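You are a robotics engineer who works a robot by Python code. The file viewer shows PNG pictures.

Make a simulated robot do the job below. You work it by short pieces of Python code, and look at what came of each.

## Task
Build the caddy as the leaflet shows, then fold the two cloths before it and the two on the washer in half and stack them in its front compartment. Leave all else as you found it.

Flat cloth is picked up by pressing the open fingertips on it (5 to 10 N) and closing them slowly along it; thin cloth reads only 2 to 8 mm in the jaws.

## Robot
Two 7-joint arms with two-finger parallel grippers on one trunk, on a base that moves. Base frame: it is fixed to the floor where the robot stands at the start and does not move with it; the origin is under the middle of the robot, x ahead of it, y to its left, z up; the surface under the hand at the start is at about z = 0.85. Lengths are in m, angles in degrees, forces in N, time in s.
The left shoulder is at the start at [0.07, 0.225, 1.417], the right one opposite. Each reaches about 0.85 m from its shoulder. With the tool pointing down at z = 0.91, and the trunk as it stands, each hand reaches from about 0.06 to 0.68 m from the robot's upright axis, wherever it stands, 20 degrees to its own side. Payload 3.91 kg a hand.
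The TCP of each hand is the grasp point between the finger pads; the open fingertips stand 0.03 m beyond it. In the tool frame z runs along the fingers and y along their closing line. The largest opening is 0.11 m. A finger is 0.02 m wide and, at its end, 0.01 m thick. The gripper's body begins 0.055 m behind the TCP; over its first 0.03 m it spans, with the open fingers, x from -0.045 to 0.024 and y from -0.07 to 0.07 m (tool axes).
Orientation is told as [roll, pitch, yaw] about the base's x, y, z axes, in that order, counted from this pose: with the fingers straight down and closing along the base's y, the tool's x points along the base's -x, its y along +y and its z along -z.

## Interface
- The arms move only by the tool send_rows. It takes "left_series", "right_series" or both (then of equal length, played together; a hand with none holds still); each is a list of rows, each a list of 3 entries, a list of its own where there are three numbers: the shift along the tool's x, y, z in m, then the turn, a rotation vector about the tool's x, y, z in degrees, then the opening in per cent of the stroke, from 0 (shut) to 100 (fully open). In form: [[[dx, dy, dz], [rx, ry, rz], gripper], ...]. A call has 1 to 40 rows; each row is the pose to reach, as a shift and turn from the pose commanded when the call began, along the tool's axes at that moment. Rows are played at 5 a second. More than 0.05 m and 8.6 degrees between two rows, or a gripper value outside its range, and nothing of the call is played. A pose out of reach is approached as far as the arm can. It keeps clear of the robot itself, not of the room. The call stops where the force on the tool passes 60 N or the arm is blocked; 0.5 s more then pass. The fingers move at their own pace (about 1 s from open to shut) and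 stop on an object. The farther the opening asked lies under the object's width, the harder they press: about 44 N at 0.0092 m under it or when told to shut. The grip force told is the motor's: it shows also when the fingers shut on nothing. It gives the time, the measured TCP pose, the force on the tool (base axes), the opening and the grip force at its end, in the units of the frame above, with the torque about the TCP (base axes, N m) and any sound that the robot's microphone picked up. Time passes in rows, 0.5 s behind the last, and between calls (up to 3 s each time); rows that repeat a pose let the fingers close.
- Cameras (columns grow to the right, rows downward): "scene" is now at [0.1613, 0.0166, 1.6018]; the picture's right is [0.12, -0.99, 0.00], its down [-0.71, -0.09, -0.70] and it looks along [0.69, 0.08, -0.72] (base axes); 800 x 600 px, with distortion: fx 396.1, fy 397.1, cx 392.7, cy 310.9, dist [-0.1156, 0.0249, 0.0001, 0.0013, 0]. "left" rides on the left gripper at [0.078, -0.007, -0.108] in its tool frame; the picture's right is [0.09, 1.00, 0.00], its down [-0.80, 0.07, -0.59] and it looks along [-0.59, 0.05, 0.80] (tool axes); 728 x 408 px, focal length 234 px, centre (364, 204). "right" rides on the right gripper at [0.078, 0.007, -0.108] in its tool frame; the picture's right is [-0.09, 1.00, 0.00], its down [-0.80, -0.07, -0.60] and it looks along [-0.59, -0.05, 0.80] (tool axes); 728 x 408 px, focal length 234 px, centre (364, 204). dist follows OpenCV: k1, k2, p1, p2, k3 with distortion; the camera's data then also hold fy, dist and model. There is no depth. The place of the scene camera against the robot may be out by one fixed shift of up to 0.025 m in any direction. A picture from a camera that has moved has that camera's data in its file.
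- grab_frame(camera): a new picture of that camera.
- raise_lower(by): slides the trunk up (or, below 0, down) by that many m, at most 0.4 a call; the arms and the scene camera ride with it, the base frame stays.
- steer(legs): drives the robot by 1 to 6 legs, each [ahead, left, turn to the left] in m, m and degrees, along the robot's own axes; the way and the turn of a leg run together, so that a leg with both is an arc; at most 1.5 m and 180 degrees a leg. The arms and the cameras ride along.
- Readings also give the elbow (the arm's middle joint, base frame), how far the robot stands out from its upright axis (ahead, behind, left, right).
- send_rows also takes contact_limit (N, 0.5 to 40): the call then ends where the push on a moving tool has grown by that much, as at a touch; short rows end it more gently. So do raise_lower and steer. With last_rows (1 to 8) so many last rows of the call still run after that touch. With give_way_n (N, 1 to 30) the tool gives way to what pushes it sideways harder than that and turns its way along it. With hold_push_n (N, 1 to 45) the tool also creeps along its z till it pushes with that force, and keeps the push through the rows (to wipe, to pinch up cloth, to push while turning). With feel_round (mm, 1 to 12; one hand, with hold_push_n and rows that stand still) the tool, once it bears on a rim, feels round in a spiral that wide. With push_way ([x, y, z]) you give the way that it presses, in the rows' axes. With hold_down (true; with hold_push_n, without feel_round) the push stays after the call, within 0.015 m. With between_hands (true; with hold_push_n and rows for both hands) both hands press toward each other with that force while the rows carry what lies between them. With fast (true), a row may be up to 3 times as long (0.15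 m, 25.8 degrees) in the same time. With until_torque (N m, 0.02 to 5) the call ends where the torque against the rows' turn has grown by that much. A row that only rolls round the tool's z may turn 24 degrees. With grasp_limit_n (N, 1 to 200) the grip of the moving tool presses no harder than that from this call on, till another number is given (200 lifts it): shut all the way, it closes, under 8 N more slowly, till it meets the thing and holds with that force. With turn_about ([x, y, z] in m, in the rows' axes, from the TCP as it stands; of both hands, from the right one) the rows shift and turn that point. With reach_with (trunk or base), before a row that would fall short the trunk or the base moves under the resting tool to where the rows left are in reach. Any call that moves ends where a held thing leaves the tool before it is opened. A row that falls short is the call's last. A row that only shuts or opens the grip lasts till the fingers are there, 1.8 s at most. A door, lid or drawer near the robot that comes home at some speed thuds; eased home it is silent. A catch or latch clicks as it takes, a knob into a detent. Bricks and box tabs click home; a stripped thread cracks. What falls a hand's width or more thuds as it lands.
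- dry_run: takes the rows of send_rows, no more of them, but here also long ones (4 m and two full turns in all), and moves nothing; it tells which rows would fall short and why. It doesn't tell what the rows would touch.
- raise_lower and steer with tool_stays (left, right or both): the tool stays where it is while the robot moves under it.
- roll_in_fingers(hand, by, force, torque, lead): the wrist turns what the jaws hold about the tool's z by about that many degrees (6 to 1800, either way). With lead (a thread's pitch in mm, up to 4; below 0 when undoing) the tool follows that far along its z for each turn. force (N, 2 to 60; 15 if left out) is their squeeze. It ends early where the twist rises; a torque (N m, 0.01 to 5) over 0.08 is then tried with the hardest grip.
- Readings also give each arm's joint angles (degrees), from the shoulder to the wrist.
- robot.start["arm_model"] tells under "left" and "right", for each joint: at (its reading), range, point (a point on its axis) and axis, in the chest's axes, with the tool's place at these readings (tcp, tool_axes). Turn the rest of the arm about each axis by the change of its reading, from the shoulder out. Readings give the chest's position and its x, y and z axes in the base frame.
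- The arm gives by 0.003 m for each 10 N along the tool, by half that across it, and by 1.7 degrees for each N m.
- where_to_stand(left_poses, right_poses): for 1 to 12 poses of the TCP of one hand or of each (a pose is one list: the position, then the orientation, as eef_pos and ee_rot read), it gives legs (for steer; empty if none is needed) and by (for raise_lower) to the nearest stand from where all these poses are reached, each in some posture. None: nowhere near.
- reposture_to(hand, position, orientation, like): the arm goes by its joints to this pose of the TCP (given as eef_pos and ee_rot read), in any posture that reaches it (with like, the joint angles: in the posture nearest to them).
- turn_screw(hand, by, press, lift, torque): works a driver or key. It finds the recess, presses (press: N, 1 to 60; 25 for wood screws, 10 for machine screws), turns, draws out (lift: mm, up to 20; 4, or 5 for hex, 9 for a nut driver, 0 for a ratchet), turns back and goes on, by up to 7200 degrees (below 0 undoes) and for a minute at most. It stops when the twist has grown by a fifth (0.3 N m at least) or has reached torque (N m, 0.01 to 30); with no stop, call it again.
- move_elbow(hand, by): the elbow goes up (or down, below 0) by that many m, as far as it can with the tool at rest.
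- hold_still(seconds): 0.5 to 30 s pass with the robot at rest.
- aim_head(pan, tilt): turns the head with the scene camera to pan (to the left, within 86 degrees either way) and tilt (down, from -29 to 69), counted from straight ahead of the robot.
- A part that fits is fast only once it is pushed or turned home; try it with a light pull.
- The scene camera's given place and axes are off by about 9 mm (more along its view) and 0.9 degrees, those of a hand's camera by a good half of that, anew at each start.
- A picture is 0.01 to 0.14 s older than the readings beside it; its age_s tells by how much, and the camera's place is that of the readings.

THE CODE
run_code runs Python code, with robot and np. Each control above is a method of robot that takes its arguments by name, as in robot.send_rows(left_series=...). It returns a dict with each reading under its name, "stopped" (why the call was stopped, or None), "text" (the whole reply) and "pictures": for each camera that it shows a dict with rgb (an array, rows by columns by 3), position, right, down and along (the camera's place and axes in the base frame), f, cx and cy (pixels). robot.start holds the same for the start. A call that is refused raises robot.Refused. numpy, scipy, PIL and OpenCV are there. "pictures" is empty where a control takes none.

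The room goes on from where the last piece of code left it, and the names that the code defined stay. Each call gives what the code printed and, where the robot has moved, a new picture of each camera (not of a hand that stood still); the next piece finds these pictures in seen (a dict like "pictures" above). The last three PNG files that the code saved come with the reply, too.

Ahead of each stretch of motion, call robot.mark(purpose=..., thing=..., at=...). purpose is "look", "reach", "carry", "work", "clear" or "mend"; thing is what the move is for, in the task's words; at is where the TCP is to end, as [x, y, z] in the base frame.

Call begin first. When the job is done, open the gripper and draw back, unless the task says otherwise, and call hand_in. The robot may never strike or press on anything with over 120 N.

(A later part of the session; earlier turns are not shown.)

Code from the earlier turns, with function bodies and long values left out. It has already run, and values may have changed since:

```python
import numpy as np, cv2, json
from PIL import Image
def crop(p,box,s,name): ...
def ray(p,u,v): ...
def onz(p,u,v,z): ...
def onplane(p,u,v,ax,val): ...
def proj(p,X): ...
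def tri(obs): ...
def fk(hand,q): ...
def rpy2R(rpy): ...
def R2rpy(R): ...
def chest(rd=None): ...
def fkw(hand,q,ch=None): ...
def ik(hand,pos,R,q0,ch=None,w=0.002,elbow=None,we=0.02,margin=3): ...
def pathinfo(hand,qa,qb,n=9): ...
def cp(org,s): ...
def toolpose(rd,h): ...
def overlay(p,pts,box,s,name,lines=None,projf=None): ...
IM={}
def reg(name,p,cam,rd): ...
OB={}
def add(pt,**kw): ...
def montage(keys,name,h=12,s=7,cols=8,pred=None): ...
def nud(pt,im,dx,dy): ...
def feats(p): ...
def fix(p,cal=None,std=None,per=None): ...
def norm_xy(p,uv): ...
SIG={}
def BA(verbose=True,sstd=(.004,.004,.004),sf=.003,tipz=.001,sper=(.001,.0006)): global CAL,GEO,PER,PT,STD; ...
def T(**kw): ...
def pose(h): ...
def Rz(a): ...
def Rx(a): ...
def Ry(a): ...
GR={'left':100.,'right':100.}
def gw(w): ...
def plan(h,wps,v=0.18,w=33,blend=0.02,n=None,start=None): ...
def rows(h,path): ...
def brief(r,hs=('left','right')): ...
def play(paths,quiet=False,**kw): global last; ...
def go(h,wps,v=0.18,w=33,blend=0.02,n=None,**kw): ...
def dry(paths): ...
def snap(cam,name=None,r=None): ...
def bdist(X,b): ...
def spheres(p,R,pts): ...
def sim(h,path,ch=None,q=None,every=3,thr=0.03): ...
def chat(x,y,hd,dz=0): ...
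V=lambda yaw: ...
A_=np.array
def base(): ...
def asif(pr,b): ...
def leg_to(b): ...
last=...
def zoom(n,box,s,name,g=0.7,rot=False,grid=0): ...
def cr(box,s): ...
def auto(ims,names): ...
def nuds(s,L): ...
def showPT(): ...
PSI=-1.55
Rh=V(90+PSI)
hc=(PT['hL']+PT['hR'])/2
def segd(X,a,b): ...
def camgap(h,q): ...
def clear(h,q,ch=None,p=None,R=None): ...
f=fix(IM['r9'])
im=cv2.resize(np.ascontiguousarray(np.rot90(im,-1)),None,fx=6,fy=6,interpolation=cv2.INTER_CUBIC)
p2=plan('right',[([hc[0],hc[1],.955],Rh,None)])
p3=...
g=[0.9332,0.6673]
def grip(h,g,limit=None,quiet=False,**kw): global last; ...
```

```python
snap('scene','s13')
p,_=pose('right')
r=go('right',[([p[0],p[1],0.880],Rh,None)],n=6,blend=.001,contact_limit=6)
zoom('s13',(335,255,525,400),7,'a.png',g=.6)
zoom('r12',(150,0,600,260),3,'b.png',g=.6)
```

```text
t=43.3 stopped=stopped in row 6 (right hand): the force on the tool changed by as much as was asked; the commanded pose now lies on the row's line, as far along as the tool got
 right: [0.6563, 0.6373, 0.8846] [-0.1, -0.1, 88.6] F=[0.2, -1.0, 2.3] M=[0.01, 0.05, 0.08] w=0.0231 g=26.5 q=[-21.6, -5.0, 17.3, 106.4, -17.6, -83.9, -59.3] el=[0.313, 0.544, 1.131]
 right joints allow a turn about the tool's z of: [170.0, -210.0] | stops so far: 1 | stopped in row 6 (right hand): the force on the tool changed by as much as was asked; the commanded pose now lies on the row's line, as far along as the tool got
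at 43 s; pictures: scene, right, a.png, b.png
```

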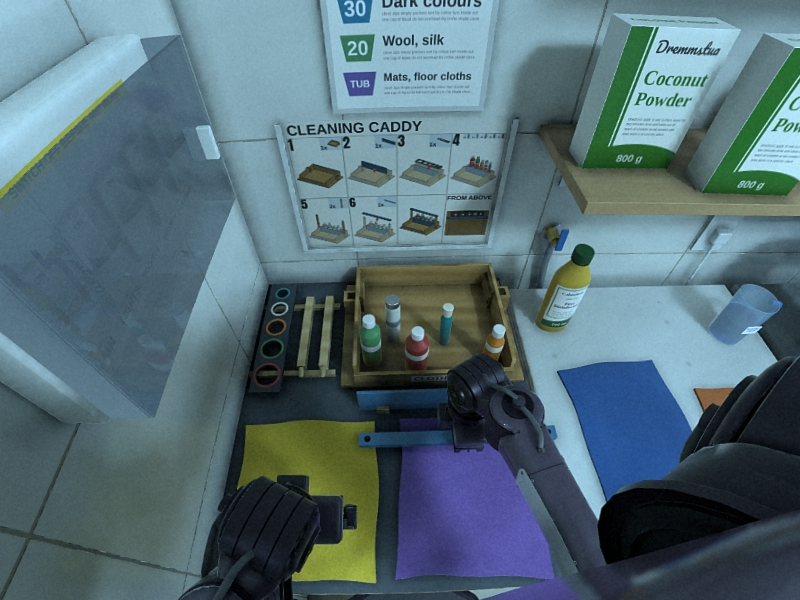

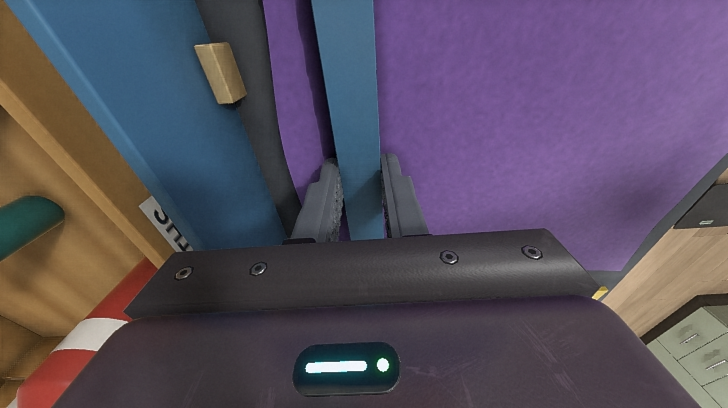

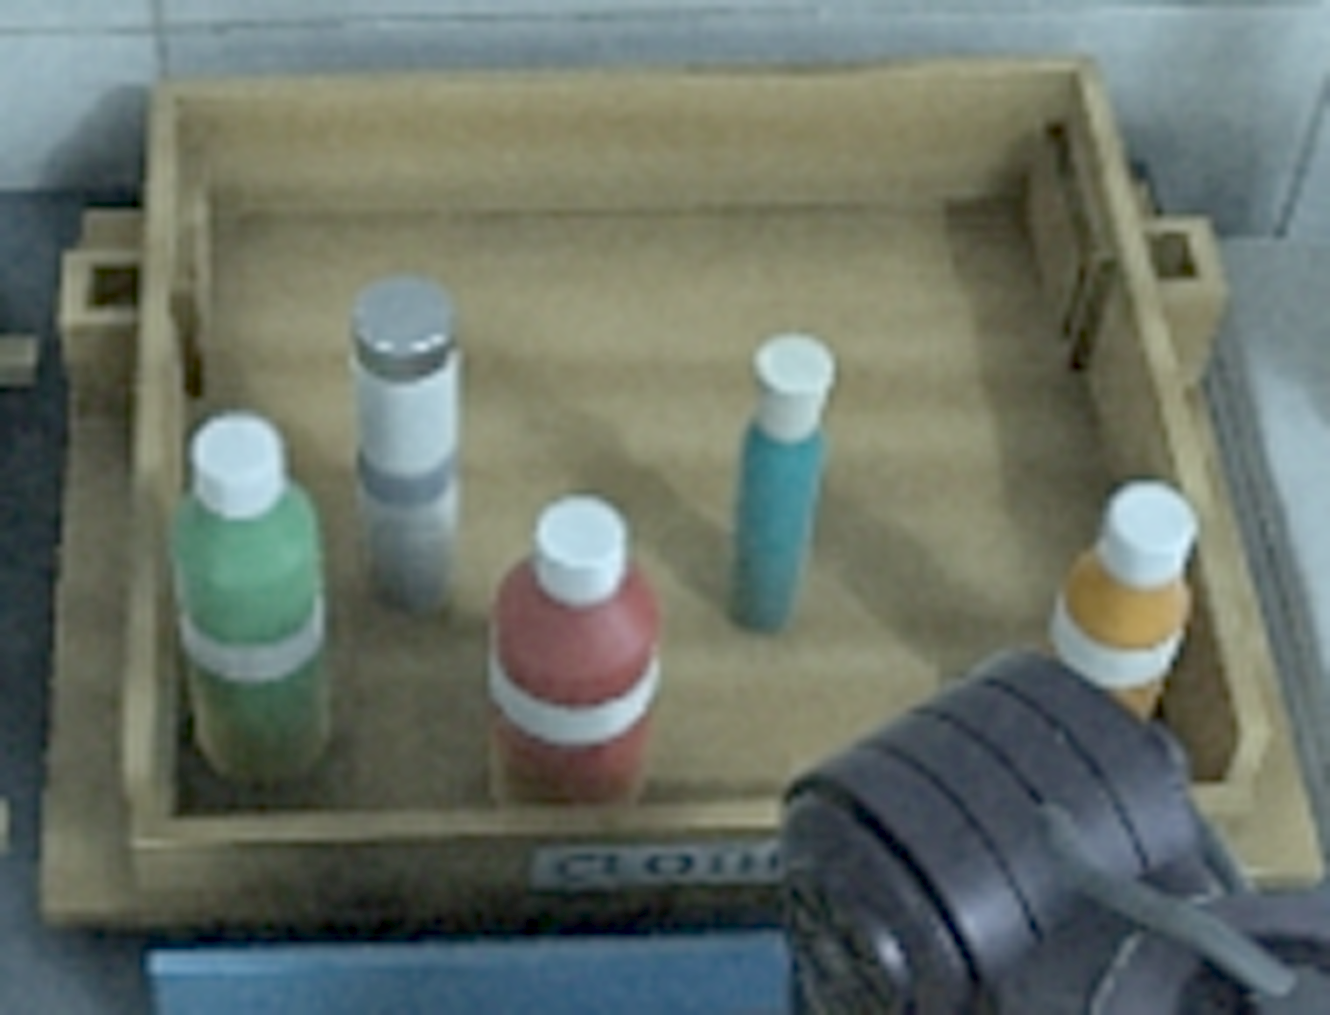

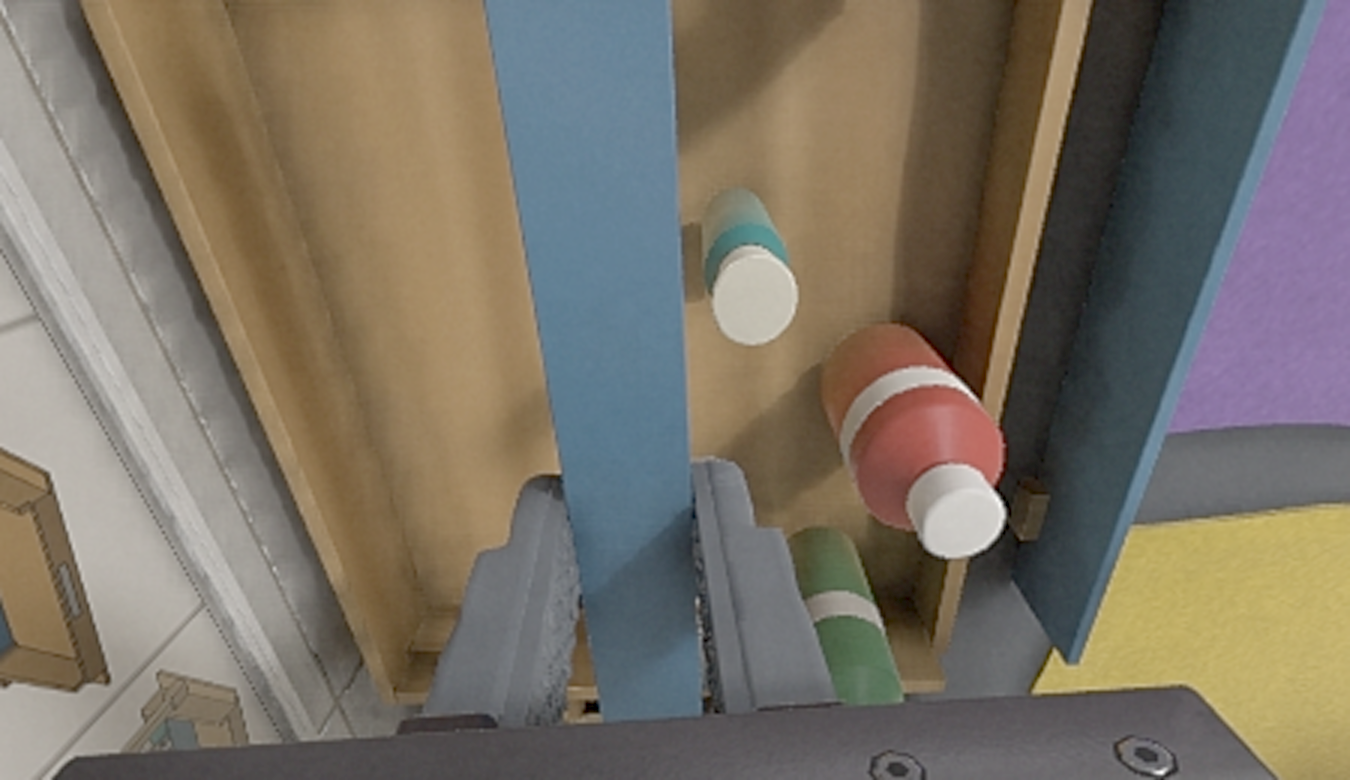

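```python
def multi(L,name,g=.65):
    ims=[]
    for n,box,s in L:
        p=IM[n]; im=cv2.resize(p['rgb'][box[1]:box[3],box[0]:box[2]],None,fx=s,fy=s,interpolation=cv2.INTER_CUBIC)
        im=np.clip((im/255.)**g*255,0,255).astype(np.uint8)
        for x in range((box[0]//10+1)*10,box[2],10):
            X=int((x+.5-box[0])*s-.5); cv2.line(im,(X,0),(X,6),(255,255,0),1)
            if s>=5 or x%20==0: cv2.putText(im,str(x),(X-12,17),0,.38,(255,255,0),1)
        for y in range((box[1]//10+1)*10,box[3],10):
            Y=int((y+.5-box[1])*s-.5); cv2.line(im,(0,Y),(6,Y),(255,255,0),1); cv2.putText(im,str(y),(8,Y+4),0,.38,(255,255,0),1)
        cv2.putText(im,n,(im.shape[1]-45,im.shape[0]-6),0,.5,(255,0,0),2); ims.append(im)
    rowsL=[[]];w=0
    for im in ims:
        if w+im.shape[1]>1500 and rowsL[-1]: rowsL.append([]);w=0
        rowsL[-1].append(im);w+=im.shape[1]+4
    H=sum(max(i.shape[0] for i in r_)+4 for r_ in rowsL);W=max(sum(i.shape[1]+4 for i in r_) for r_ in rowsL)
    out=np.zeros((H,W,3),np.uint8);y=0
    for r_ in rowsL:
        x=0
        for im in r_: out[y:y+im.shape[0],x:x+im.shape[1]]=im;x+=im.shape[1]+4
        y+=max(i.shape[0] for i in r_)+4
    Image.fromarray(out).save(name)
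# tray frame: origin = middle of the back wall's outer top edge
def TF(u,v,z,o=None,psi=None):
    o=TO if o is None else o; return A_([o[0],o[1],0])+Rz(PSI if psi is None else psi)@A_([u,v,0.])+[0,0,z]
def TI(X): return Rz(-PSI)@(A_(X)-[TO[0],TO[1],0])
TO=((PT['tBL']+PT['tBR'])/2)[:2]
def ortho(n,z,ur,vr,res=0.0004,g=.65,step=.01):
    f=fix(IM[n]); us=np.arange(ur[1],ur[0],-res); vs=np.arange(vr[1],vr[0],-res)
    U,Vv=np.meshgrid(us,vs,indexing='ij'); X=np.stack([U.ravel(),Vv.ravel(),0*U.ravel()],1)@Rz(PSI).T+[TO[0],TO[1],z]
    uv=proj(f,X).reshape(U.shape+(2,)).astype(np.float32)
    im=cv2.remap(f['rgb'],uv[...,0],uv[...,1],cv2.INTER_CUBIC); im=np.clip((im/255.)**g*255,0,255).astype(np.uint8)
    for u in np.arange(np.ceil(ur[0]/step)*step,ur[1],step):
        y=int(round((ur[1]-u)/res)); cv2.line(im,(0,y),(8,y),(255,255,0),1); cv2.putText(im,'%d'%round(u*1000),(10,y+4),0,.36,(255,255,0),1)
        for v in np.arange(np.ceil(vr[0]/step)*step,vr[1],step): cv2.circle(im,(int(round((vr[1]-v)/res)),y),1,(255,0,0),-1)
    for v in np.arange(np.ceil(vr[0]/step)*step,vr[1],step):
        x=int(round((vr[1]-v)/res)); cv2.line(im,(x,0),(x,8),(255,255,0),1); cv2.putText(im,'%d'%round(v*1000),(x-12,19),0,.36,(255,255,0),1)
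    cv2.putText(im,f'{n} z={z}',(40,im.shape[0]-6),0,.45,(255,0,0),1)
    return im
def tile(ims,name,cols=3):
    h=max(i.shape[0] for i in ims)+4;w=max(i.shape[1] for i in ims)+4;out=np.zeros((h*((len(ims)+cols-1)//cols),w*min(cols,len(ims)),3),np.uint8)
    for i,im in enumerate(ims): y,x=divmod(i,cols); out[y*h:y*h+im.shape[0],x*w:x*w+im.shape[1]]=im
    Image.fromarray(out).save(name)
print(TO)
tile([ortho(n,.918,(-.35,-.29),(-.19,.19),.00027) for n in('s5','s7','s9','r12')],'a.png',1)
multi([('s13',(338,270,378,320),12),('s13',(476,265,516,315),12),('r8',(0,60,70,150),7),('r8',(320,110,380,170),8)],'b.png')
```

```text
[1.0464 0.6645]
at 43 s; pictures: a.png, b.png
```

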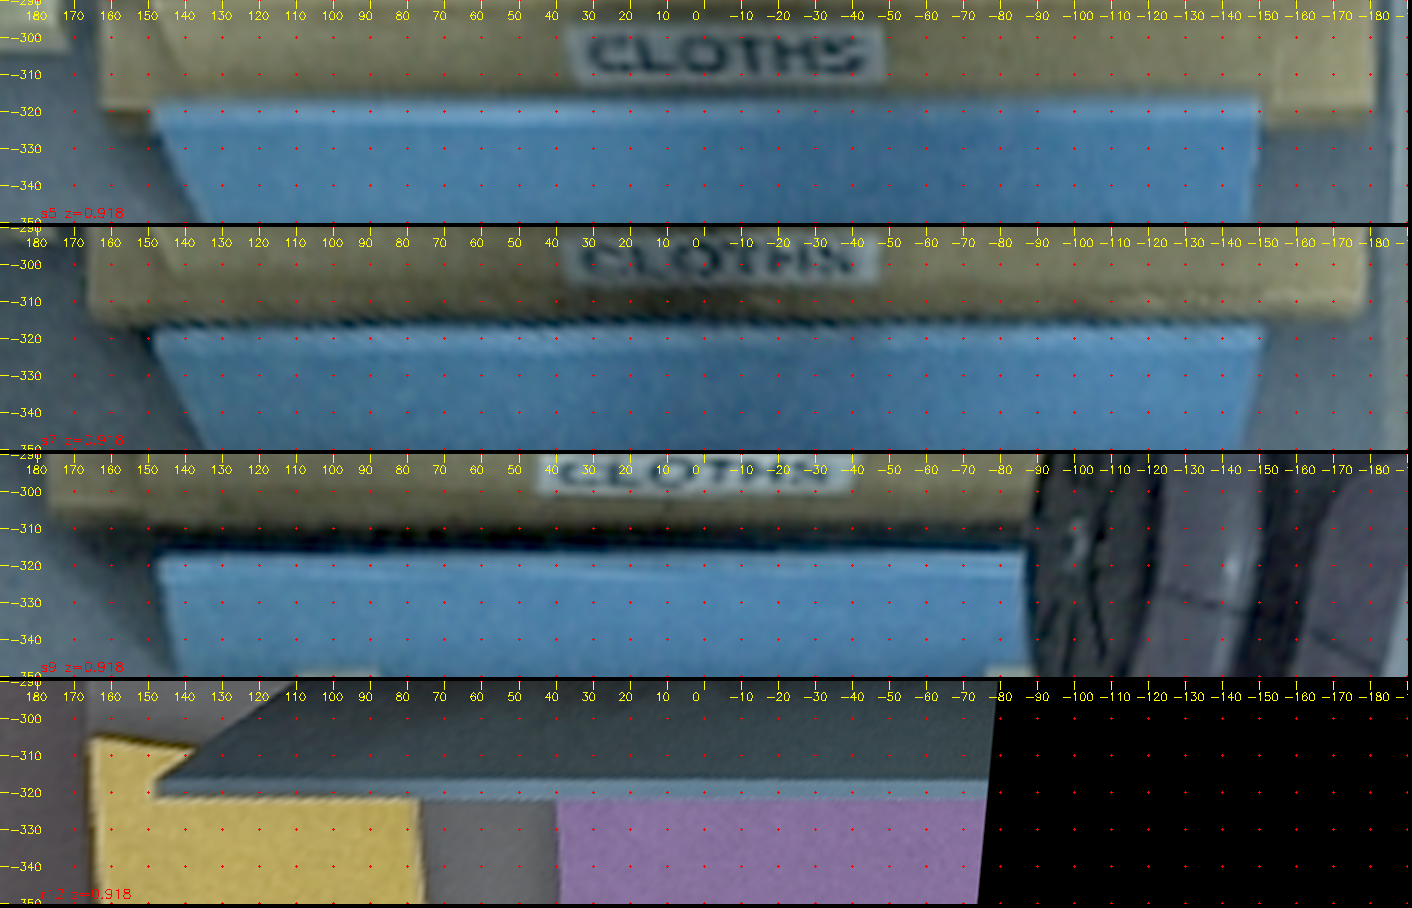

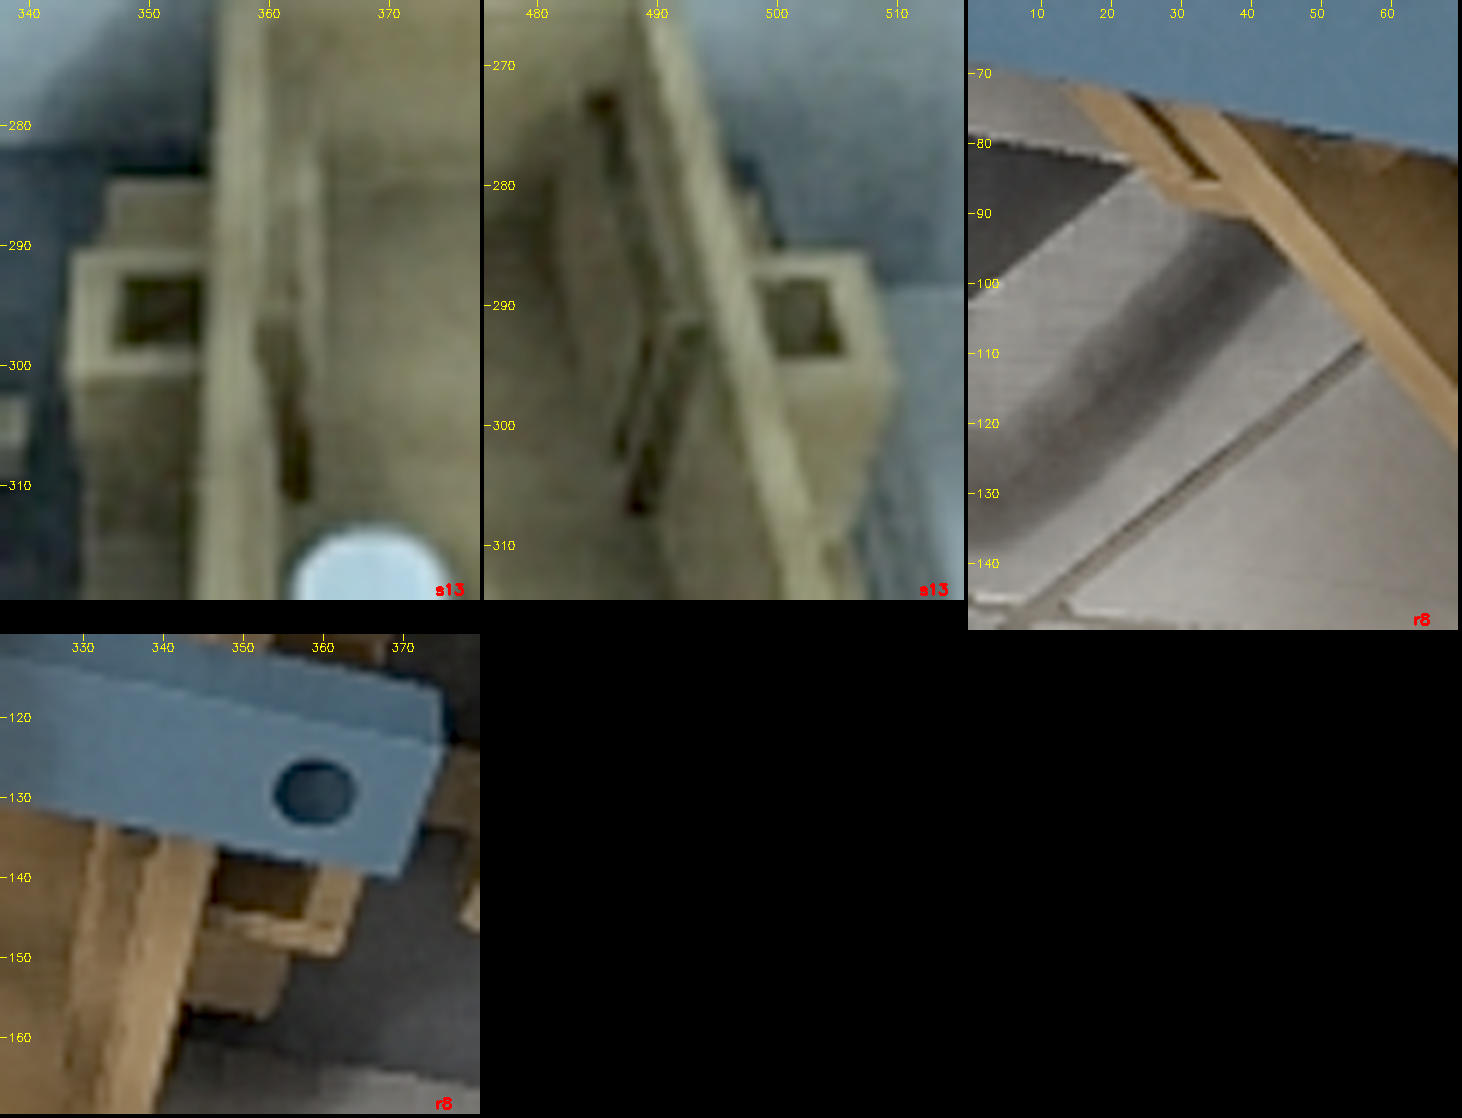

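```python
add('skL',s13=(343.7,290.3),r8=(362.3,149.7)); add('skR',s13=(507.2,285.7),r8=(28.3,88.3))
c13=cp((335,255),7)
add('tBL',s13=c13(152,84)); add('tBR',s13=c13(1094,57)); add('cgreen',s13=c13(236,445)); add('cred',s13=c13(581,531)); add('cwhite',s13=c13(404,311)); add('cteal',s13=c13(794,363)); add('corange',s13=c13(1150,513))
c12=cp((150,0),3)
add('cteal',r12=c12(755,297)); add('cred',r12=c12(960,523)); add('dTL',r12=c12(1079,663),s13=c13(152,972)); add('yFR',r12=c12(1129,526)); add('pFL',r12=c12(1170,433))
add('cteal',r11=(524,157.5))
SIG['dTL']=1.0
BA(); showPT()
TO=((PT['tBL']+PT['tBR'])/2)[:2]; d=PT['tBL']-PT['tBR']; print('\n',TO,np.degrees(np.arctan2(-d[0],d[1])),[ (k,TI(PT[k])) for k in('skL','skR','tBL','tBR','dTL','hL','hR')])
```

```text
s0 129 rms 0.39 [('sf57', [0.2, -1.8]), ('sf60', [0.3, -1.9])]
l0 9 rms 0.49 []
r0 5 rms 0.61 []
s2 121 rms 0.42 [('pFL', [-1.8, -1.6])]
l2 10 rms 0.81 [('pFL', [1.7, 2.0]), ('yFR', [1.9, 0.5])]
s3 131 rms 0.48 [('sf127', [-0.3, 1.8])]
l3 5 rms 1.03 [('yFR', [-2.9, -0.7])]
r3 7 rms 0.49 []
r5 12 rms 0.35 []
s5 16 rms 0.29 []
s7 17 rms 0.37 []
s8 14 rms 0.7 [('pFL', [2.6, 1.6])]
r8 12 rms 0.3 []
r9 2 rms 0.48 []
r11 1 rms 0.07 []
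r12 5 rms 1.49 [('yFR', [-3.0, 1.7]), ('pFL', [-2.7, 0.6])]
s13 10 rms 0.47 []
cost 177.3012566088691 tool [ 1.5  0.8 -0.3  1.6  0.7 -1.1  0.   0.  -0.8  1.   0.8 -0.9  0.4 -0.6 -0.8  0.4 -0.2  0.6 -0.4 -0.3  0.1 -0.5 -0.4 -0.6  0.3  0.1 -0.5  0.5 -0.2
  0.1  0.2 -0.7]
scene [-1.13 -0.29  0.83] [-0.0047  0.0007  0.0237  0.0023 -0.0029  0.0046  0.0008]
left [ 0.   -0.28  0.3 ] [-0.0018  0.007   0.0059 -0.0046]
right [-0.12  0.42  0.08] [0.0005 0.0011 0.0095 0.0013]
[ 0.0092  0.0551  0.0301  0.0219 -0.0617  0.0253  0.0461] {0: array([-0.0026,  0.0016, -0.0011]), 1: array([0., 0., 0.]), 2: array([-0.0006,  0.0003, -0.0005]), 3: array([-0.0005,  0.0015, -0.0004])}
bFL [0.7888 0.4056 0.8525]; bFR [0.7996 0.1836 0.8528]; bNL [0.4883 0.395  0.851 ]; bNR [0.4985 0.1714 0.8506]; cgreen [0.8371 0.7932 0.9985]; corange [0.817  0.5488 0.975 ]; cred [0.8152 0.7038 0.984 ]; cteal [0.8717 0.6394 0.9796]; cwhite [0.8896 0.7472 0.9873]; dTL [0.7301 0.8214 0.9187]; hL [0.9385 0.8359 0.9364]; hR [0.9286 0.4999 0.9384]; oFL [0.7241 0.1161 0.8505]; oFR [ 0.6892 -0.0983  0.8532]; oNL [0.5055 0.1529 0.8494]; oNR [ 0.4715 -0.0616  0.8518]; pFL [0.6941 0.7393 0.8657]; pFR [0.6856 0.4947 0.8528]; pNL [0.4315 0.768  0.851 ]; pNR [0.4106 0.5139 0.8593]; rackNL [0.7697 1.0463 0.8636]; rackNR [0.7668 0.9832 0.8633]; rgreen [0.8709 1.011  0.8663]; rorange [0.9305 1.0107 0.8647]; rred [0.8083 1.0145 0.8626]; rteal [1.0306 1.0069 0.8657]; rwhite [0.9827 1.0086 0.8658]; skL [0.9904 0.853  0.9099]; skR [0.9862 0.4786 0.9041]; tBL [1.0534 0.8223 0.9209]; tBR [1.0451 0.5086 0.9221]; yFR [0.6952 0.7896 0.8609]; yNL [0.4224 1.0154 0.8774]; yNR [0.4279 0.7973 0.8532]; 
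 [1.0492 0.6655] -1.5127786488265706 [('skL', array([-0.0639,  0.1858,  0.9099])), ('skR', array([-0.058 , -0.1885,  0.9041])), ('tBL', array([-0.0001,  0.1569,  0.9209])), ('tBR', array([ 0.0001, -0.1569,  0.9221])), ('dTL', array([-0.3233,  0.1472,  0.9187])), ('hL', array([-0.1154,  0.1674,  0.9364])), ('hR', array([-0.1161, -0.1687,  0.9384]))]
at 43 s; pictures: none, as the robot has not moved
```

```python
OB.pop(('yFR','r12'));OB.pop(('pFL','r12'))
BA(verbose=False)
def setTO():
    global TO
    TO=((PT['tBL']+PT['tBR'])/2)[:2]; d=PT['tBL']-PT['tBR']; print('\n',TO,np.degrees(np.arctan2(-d[0],d[1])),[ (k,TI(PT[k])) for k in('skL','skR','tBL','tBR','dTL','hL','hR')])
setTO()
tile([ortho(n,z,(-.11,.01),vr,.00027) for z in(.908,) for n,vr in(('s13',(.11,.2)),('r8',(.11,.2)),('s13',(-.2,-.11)),('r8',(-.2,-.11)))]+[ortho(n,z,(-.11,.01),vr,.00027) for z in(.856,) for n,vr in(('s13',(.11,.2)),('r5',(-.2,-.11)),('s13',(-.2,-.11)),('r8',(-.2,-.11)))],'a.png',4)
multi([('r12',(270,190,380,250),8),('r9',(300,190,420,250),7)],'b.png',g=.5)
```

```text
cost 153.67815618933187 tool [ 1.3  0.8 -0.5  1.7  0.7 -1.   0.1  0.2 -0.6  0.7  0.6 -1.1  0.3 -0.5 -0.5  0.7  0.   0.4 -0.3 -0.5  0.2 -0.6 -0.4 -0.7  0.1  0.1 -0.3  0.5 -0.
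  0.1 -0.1 -0.6]
scene [-1.13 -0.35  0.78] [-0.0051  0.0001  0.0244  0.0017 -0.0027  0.0034 -0.0008]
left [ 0.13 -0.37  0.29] [-0.0014  0.0072  0.006  -0.0016]
right [-0.06  0.51  0.05] [0.0002 0.0013 0.0096 0.0011]
[ 0.0091  0.055   0.0301  0.0231 -0.0628  0.0245  0.0448] {0: array([-0.0015,  0.0012, -0.0007]), 1: array([0., 0., 0.]), 2: array([-0.001 ,  0.0005, -0.0005]), 3: array([-0.0016,  0.0009, -0.0003])}

 [1.048  0.6654] -1.4486856165550834 [('skL', array([-0.0649,  0.1851,  0.9112])), ('skR', array([-0.0579, -0.188 ,  0.9046])), ('tBL', array([-0.0003,  0.1566,  0.9212])), ('tBR', array([ 0.0003, -0.1566,  0.9224])), ('dTL', array([-0.3231,  0.1463,  0.9195])), ('hL', array([-0.1153,  0.167 ,  0.9367])), ('hR', array([-0.1149, -0.1685,  0.938 ]))]
at 43 s; pictures: a.png, b.png
```

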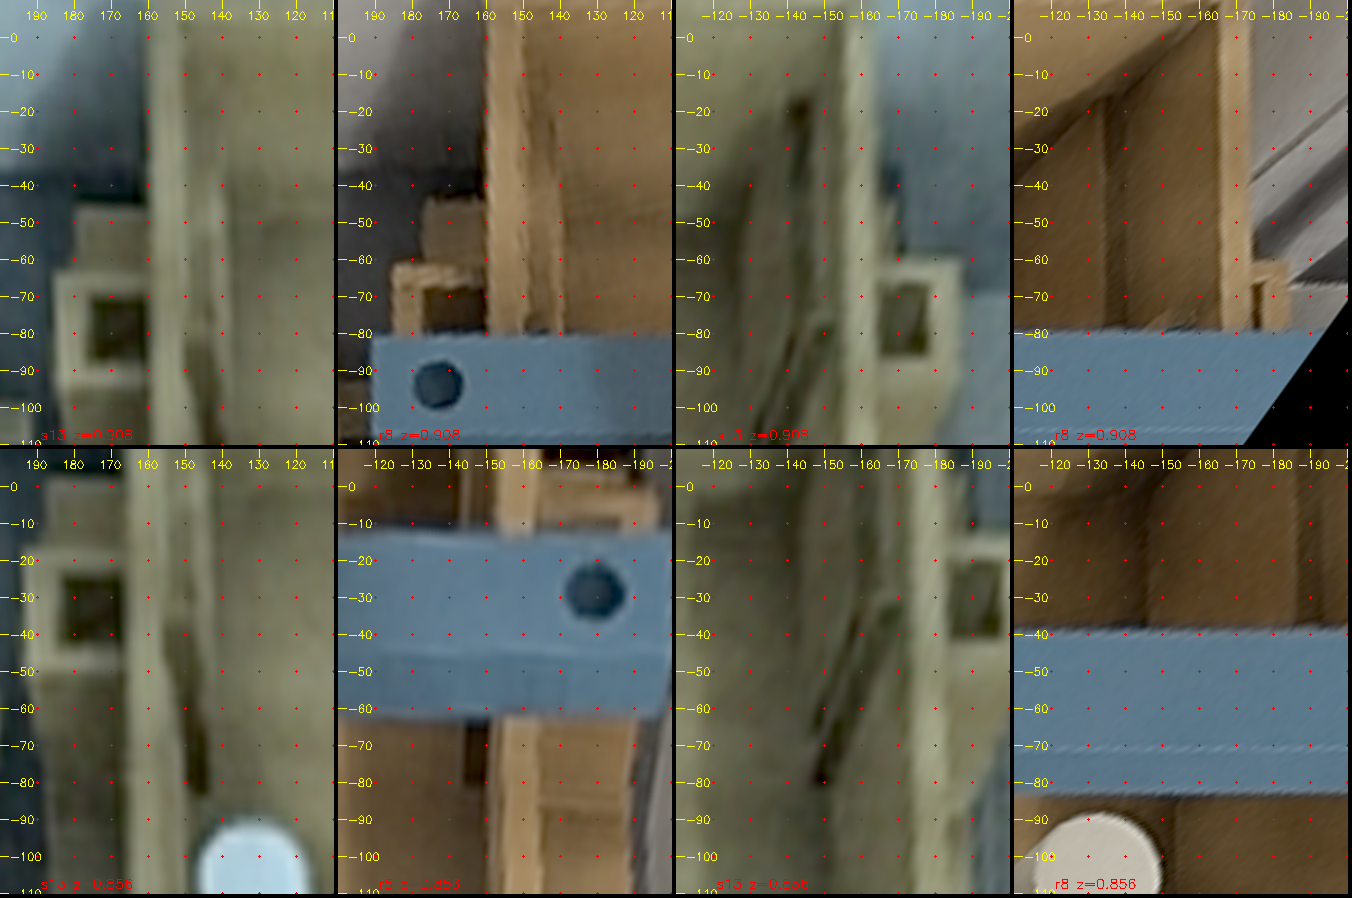

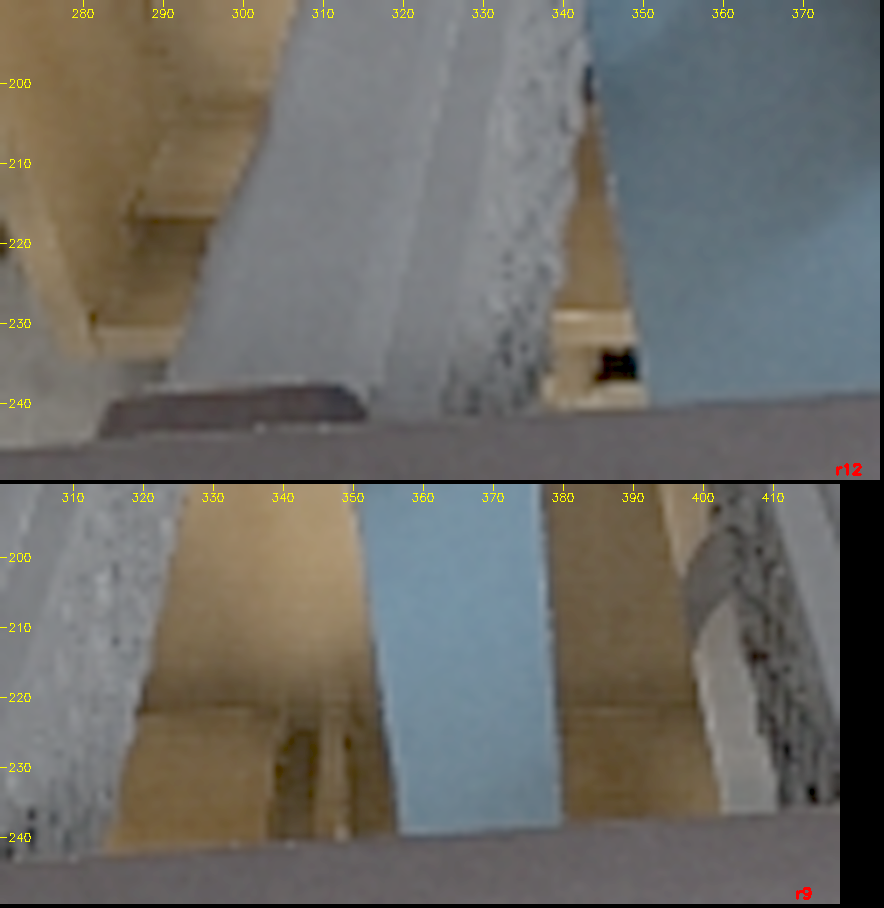

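```python
def onv(n,u,v,val,ax=1):
    o,d=ray(fix(IM[n]),u,v); o=TI(o); d=Rz(-PSI)@d; return o+d*(val-o[ax])/d[ax]
print([onv('r9',u,v,.144) for u,v in[(339.3,226),(344.6,226),(349,226),(338.4,238),(344.5,238),(349.5,238)]])
PSI=-1.5; Rh=V(90+PSI)
p,_=pose('right'); HANDLE=p.copy()
robot.mark(purpose="clear",thing="caddy handle",at=[float(p[0]),float(p[1]),0.97])
gd=TF(-0.3205,-0.001,0.931); print(gd)
pa=[(p+[0,0,.001],Rh,gw(.036))]*2
pb=plan('right',[(p+[0,0,.085],Rh,gw(.036)),(gd+[0,0,.04],Rh,gw(.034))],start=(p+[0,0,.001],Rh),v=.14,blend=.012)
pb=[(a,b,gw(.036)) for a,b,c in pb]
sim('right',pb,every=3); dry({'right':pa+pb})
play({'right':pa},quiet=True)
robot.mark(purpose="reach",thing="divider",at=[float(x) for x in gd])
play({'right':pb}); snap('right','r14'); snap('scene','s14')
```

```text
[array([-0.0733,  0.144 ,  0.8688]), array([-0.0808,  0.144 ,  0.8696]), array([-0.087 ,  0.144 ,  0.8702]), array([-0.0739,  0.144 ,  0.8923]), array([-0.082 ,  0.144 ,  0.8931]), array([-0.0886,  0.144 ,  0.8937])]
[0.7276 0.6728 0.931 ]
0 [0.656 0.637 0.891] [-21.  -5.  17. 107. -17. -85. -59.] el [0.31 0.54 1.13]  {}
3 [0.66  0.639 0.964] [-20. -10.  19. 119. -18. -97. -62.] el [0.31 0.57 1.13]  {}
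6 [0.723 0.67  0.971] [  -7.   -5.   17.  108.  -17. -101.  -60.] el [0.38 0.58 1.12]  {}
7 [0.728 0.673 0.971] [  -6.   -5.   17.  107.  -16. -101.  -60.] el [0.38 0.58 1.12]  {}
every row is in reach
t=46.1 stopped=None
 right: [0.7268, 0.6727, 0.9705] [0.0, 0.0, 88.6] F=[0.3, 0.7, 1.2] M=[-0.24, 0.15, -0.05] w=0.0363 g=0.0 q=[-6.2, -5.5, 18.3, 107.8, -17.7, -100.6, -60.2] el=[0.381, 0.585, 1.117]
 right joints allow a turn about the tool's z of: [40.0, -80.0] | stops so far: 1
at 46 s; pictures: scene, right
```

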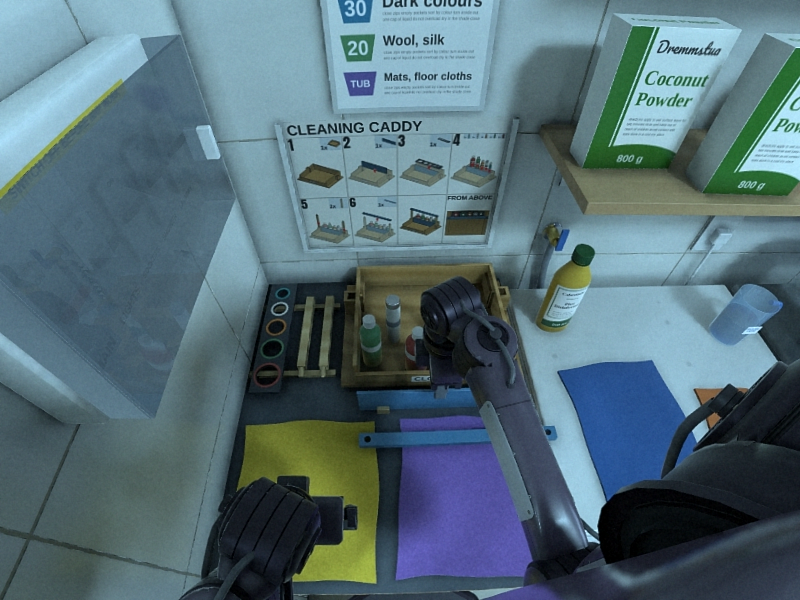

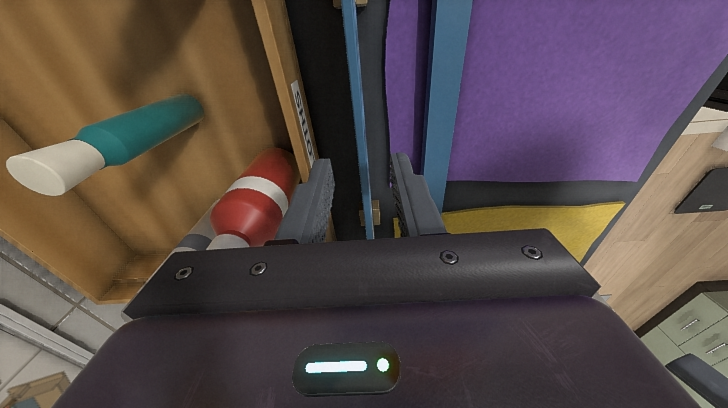

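```python
def edge(n,a,b,half=4,N=30,pol=0,chan=None,sm=0.6):
    """subpixel edge points near the image segment a-b; pol: sign of the change to the right of a->b"""
    im=IM[n]['rgb'].astype(np.float32); g=im.mean(2) if chan is None else im@np.array(chan,np.float32)
    g=cv2.GaussianBlur(g,(0,0),sm); a=A_(a,float);b=A_(b,float); t=(b-a)/np.linalg.norm(b-a); nn=A_([-t[1],t[0]]); ss=np.arange(-half,half+.01,.1); out=[]
    from scipy.ndimage import map_coordinates,spline_filter
    g=spline_filter(g,3)
    for s in np.linspace(0,1,N):
        c=a+(b-a)*s; pr=0
        for k in(-1,0,1):
            P=c+k*t+ss[:,None]*nn; pr=pr+map_coordinates(g,[P[:,1],P[:,0]],order=3,prefilter=False,mode='nearest')
        d=np.gradient(pr); d=np.abs(d) if pol==0 else d*pol; i=int(np.argmax(d))
        if 0<i<len(ss)-1: out.append(c+ss[i]*nn)
    return A_(out)
def lineuv(n,pts,z,ax=0):
    f=fix(IM[n]); P=A_([TI(onz(f,u,v,z)) for u,v in pts]); x,y=P[:,1-ax],P[:,ax]; k=np.ones(len(x),bool)
    for _ in range(4): c=np.polyfit(x[k],y[k],1); e=y-np.polyval(c,x); k=np.abs(e)<max(2.5*np.median(np.abs(e)),1e-5)
    return 'at0 %.4f mid %.4f slope %.2f deg rms %.4f range %.3f..%.3f'%(c[1],np.polyval(c,x.mean()),np.degrees(np.arctan(c[0])),e[k].std(),x.min(),x.max())
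print(lineuv('r14',edge('r14',(342,12),(365,195),pol=0,chan=[-.5,0,1]),.919))
print(lineuv('r14',edge('r14',(356,12),(371,195),pol=0,chan=[-.5,0,1]),.919))
robot.mark(purpose="reach",thing="divider",at=[float(x) for x in gd])
go('right',[(gd,Rh,gw(.022))],v=.1,blend=.01); snap('right','r15')
```

```text
at0 -0.3196 mid -0.3195 slope -0.06 deg rms 0.0001 range -0.079..0.034
at0 -0.3265 mid -0.3265 slope -0.09 deg rms 0.0001 range -0.079..0.034
t=47.5 stopped=None
 right: [0.7283, 0.6733, 0.9311] [0.2, 0.0, 88.5] F=[-0.2, 0.1, 1.0] M=[-0.12, 0.09, 0.04] w=0.0221 g=0.1 q=[-6.9, -3.6, 17.2, 101.7, -17.5, -94.3, -58.8] el=[0.383, 0.575, 1.117]
 right joints allow a turn about the tool's z of: [300.0, -160.0] | stops so far: 1
at 47 s; pictures: scene, right
```

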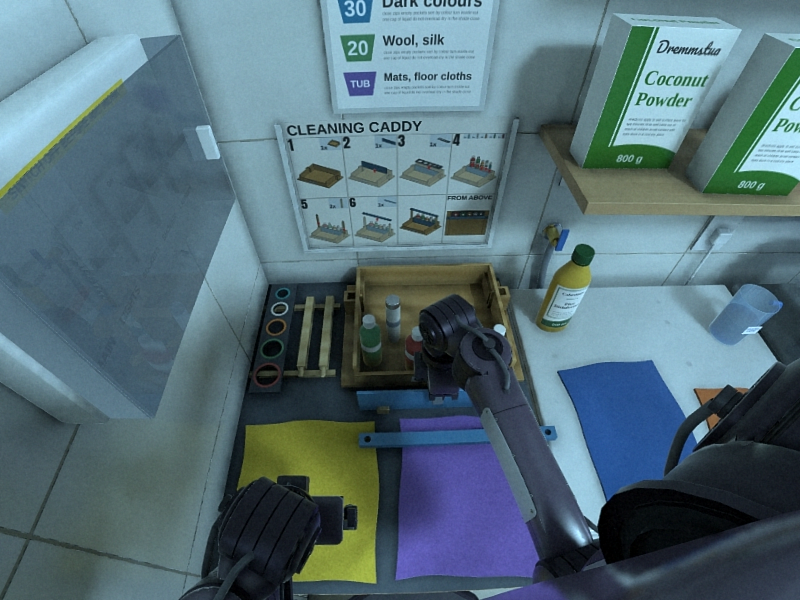

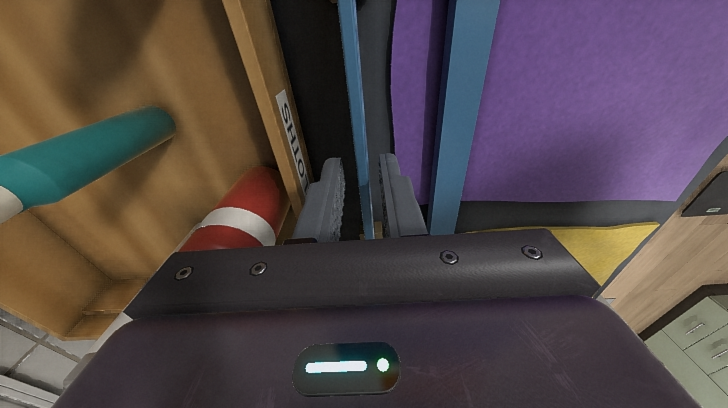

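```python
print(lineuv('r15',edge('r15',(338,5),(360,150),pol=0,chan=[-.5,0,1]),.919))
print(lineuv('r15',edge('r15',(356,5),(368,150),pol=0,chan=[-.5,0,1]),.919))
gd=TF(-0.3226,-0.001,0.931)
robot.mark(purpose="reach",thing="divider",at=[float(x) for x in gd])
r=play({'right':[(gd,Rh,gw(.022)),(gd,Rh,0)]},grasp_limit_n=40); snap('right','r16'); snap('scene','s16')
```

```text
at0 -0.3194 mid -0.3192 slope -0.24 deg rms 0.0001 range -0.079..-0.045
at0 -0.3260 mid -0.3259 slope -0.08 deg rms 0.0001 range -0.078..-0.021
t=48.4 stopped=None
 right: [0.7256, 0.6722, 0.9312] [-0.4, -0.1, 88.3] F=[2.7, -0.3, 1.6] M=[-0.04, 0.05, 0.04] w=0.005 g=44.0 q=[-7.9, -3.5, 16.9, 102.7, -17.5, -93.6, -58.3] el=[0.378, 0.572, 1.117]
 right joints allow a turn about the tool's z of: [300.0, -160.0] | stops so far: 1
at 48 s; pictures: scene, right
```

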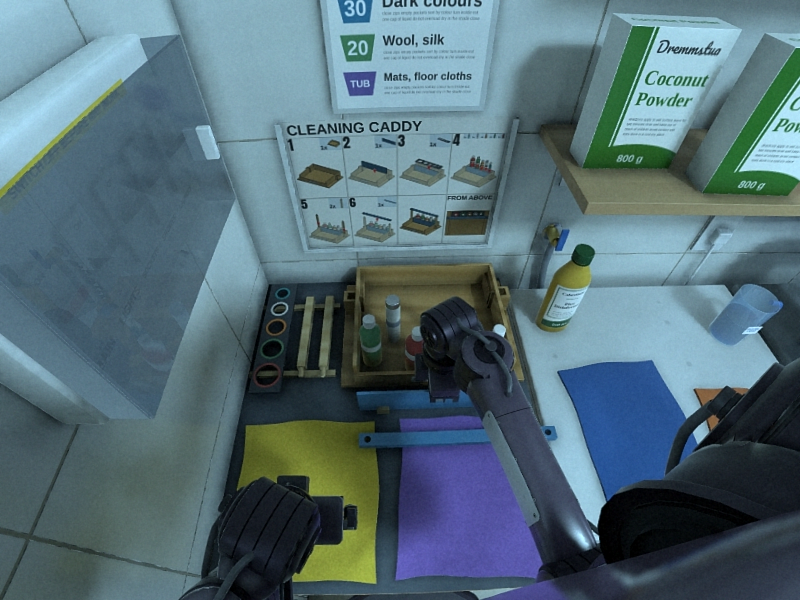

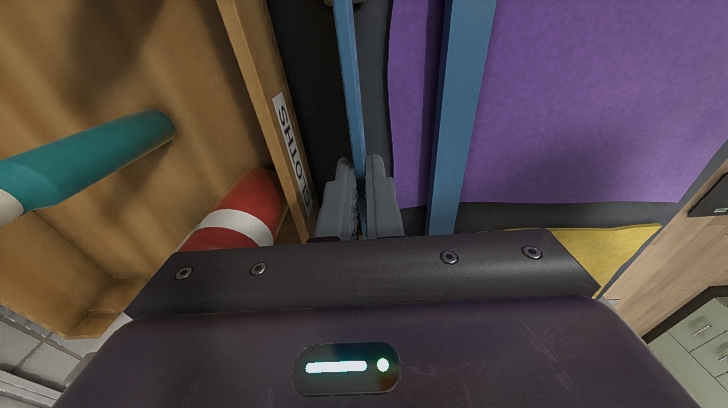

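```python
pg,Rg=pose('right'); DV=TI(pg); print(DV)
Rd=Rx(-0.2)@Rh
hov=TF(-0.0773,DV[1]+0.0012,1.012)
path=plan('right',[(pg+[0,0,.045],Rg,None),([0.715,0.672,1.085],Ry(-26)@Rd,None),([0.86,0.668,1.098],Ry(-20)@Rd,None),([0.955,0.667,1.09],Ry(-5)@Rd,None),(hov+[0,0,.035],Rd,None),(hov,Rd,None)],v=.17,blend=.015)
sim('right',path,every=2); dry({'right':path})
for p_,R_,_ in path[::2]: print((p_+R_@[0,0,.081]).round(3),end=' ')
```

```text
[-0.3225 -0.0017  0.9312]
0 [0.726 0.672 0.938] [ -7.  -4.  16. 103. -17. -95. -58.] el [0.38 0.57 1.12]  {'bottles': 0.004}
2 [0.724 0.672 0.996] [  -9.   -4.   16.  114.  -18. -100.  -57.] el [0.37 0.57 1.12]  {}
4 [0.718 0.672 1.05 ] [-17.   2.  10. 127. -18. -95. -49.] el [0.35 0.52 1.12]  {}
6 [0.738 0.671 1.087] [-15.   7.   9. 131. -18. -94. -46.] el [0.37 0.5  1.12]  {}
8 [0.804 0.67  1.093] [ -1.   4.  15. 119. -18. -98. -55.] el [0.43 0.55 1.12]  {}
10 [0.87  0.668 1.097] [  13.    5.   18.  104.  -18. -100.  -60.] el [0.5  0.58 1.13]  {}
12 [0.935 0.667 1.091] [  30.    9.   20.   80.  -18. -104.  -64.] el [0.57 0.6  1.17]  {}
14 [0.969 0.667 1.046] [ 40.  13.  18.  57. -16. -98. -65.] el [0.62 0.6  1.2 ]  {'bwall': 0.017}
16 [0.971 0.667 1.012] [ 40.  14.  17.  50. -15. -93. -66.] el [0.62 0.6  1.21]  {'bwall': 0.014}
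every row is in reach
[0.726 0.672 0.857] [0.731 0.672 0.915] [0.743 0.672 0.973] [0.773 0.671 1.014] [0.834 0.669 1.018] [0.895 0.668 1.02 ] [0.946 0.667 1.011] [0.97  0.667 0.965] [0.971 0.667 0.931]
at 48 s; pictures: scene
```

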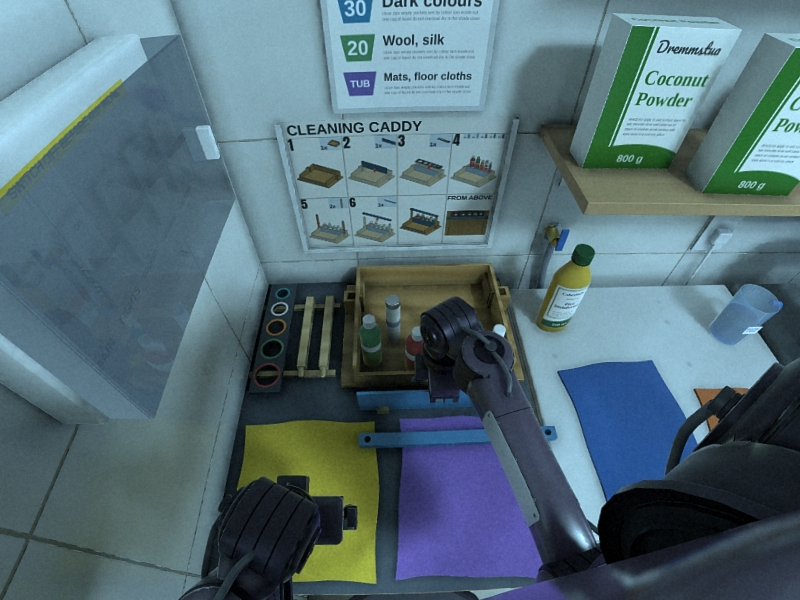

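```python
robot.mark(purpose="carry",thing="divider",at=[float(hov[0]),float(hov[1]),0.937])
play({'right':path}); snap('right','r17'); snap('scene','s17'); print(TI(pose('right')[0]))
multi([('s17',(338,250,398,320),10),('s17',(456,250,516,320),10)],'a.png')
```

```text
t=53.0 stopped=None
 right: [0.9703, 0.6679, 1.0117] [0.0, 0.2, 88.5] F=[1.1, 0.1, -2.0] M=[0.12, 0.13, 0.08] w=0.005 g=43.7 q=[39.1, 14.1, 17.7, 52.1, -16.4, -93.2, -64.8] el=[0.614, 0.601, 1.204]
 right joints allow a turn about the tool's z of: [320.0, -160.0] | stops so far: 1
[-0.0777  0.0004  1.0117]
at 53 s; pictures: scene, right, a.png
```

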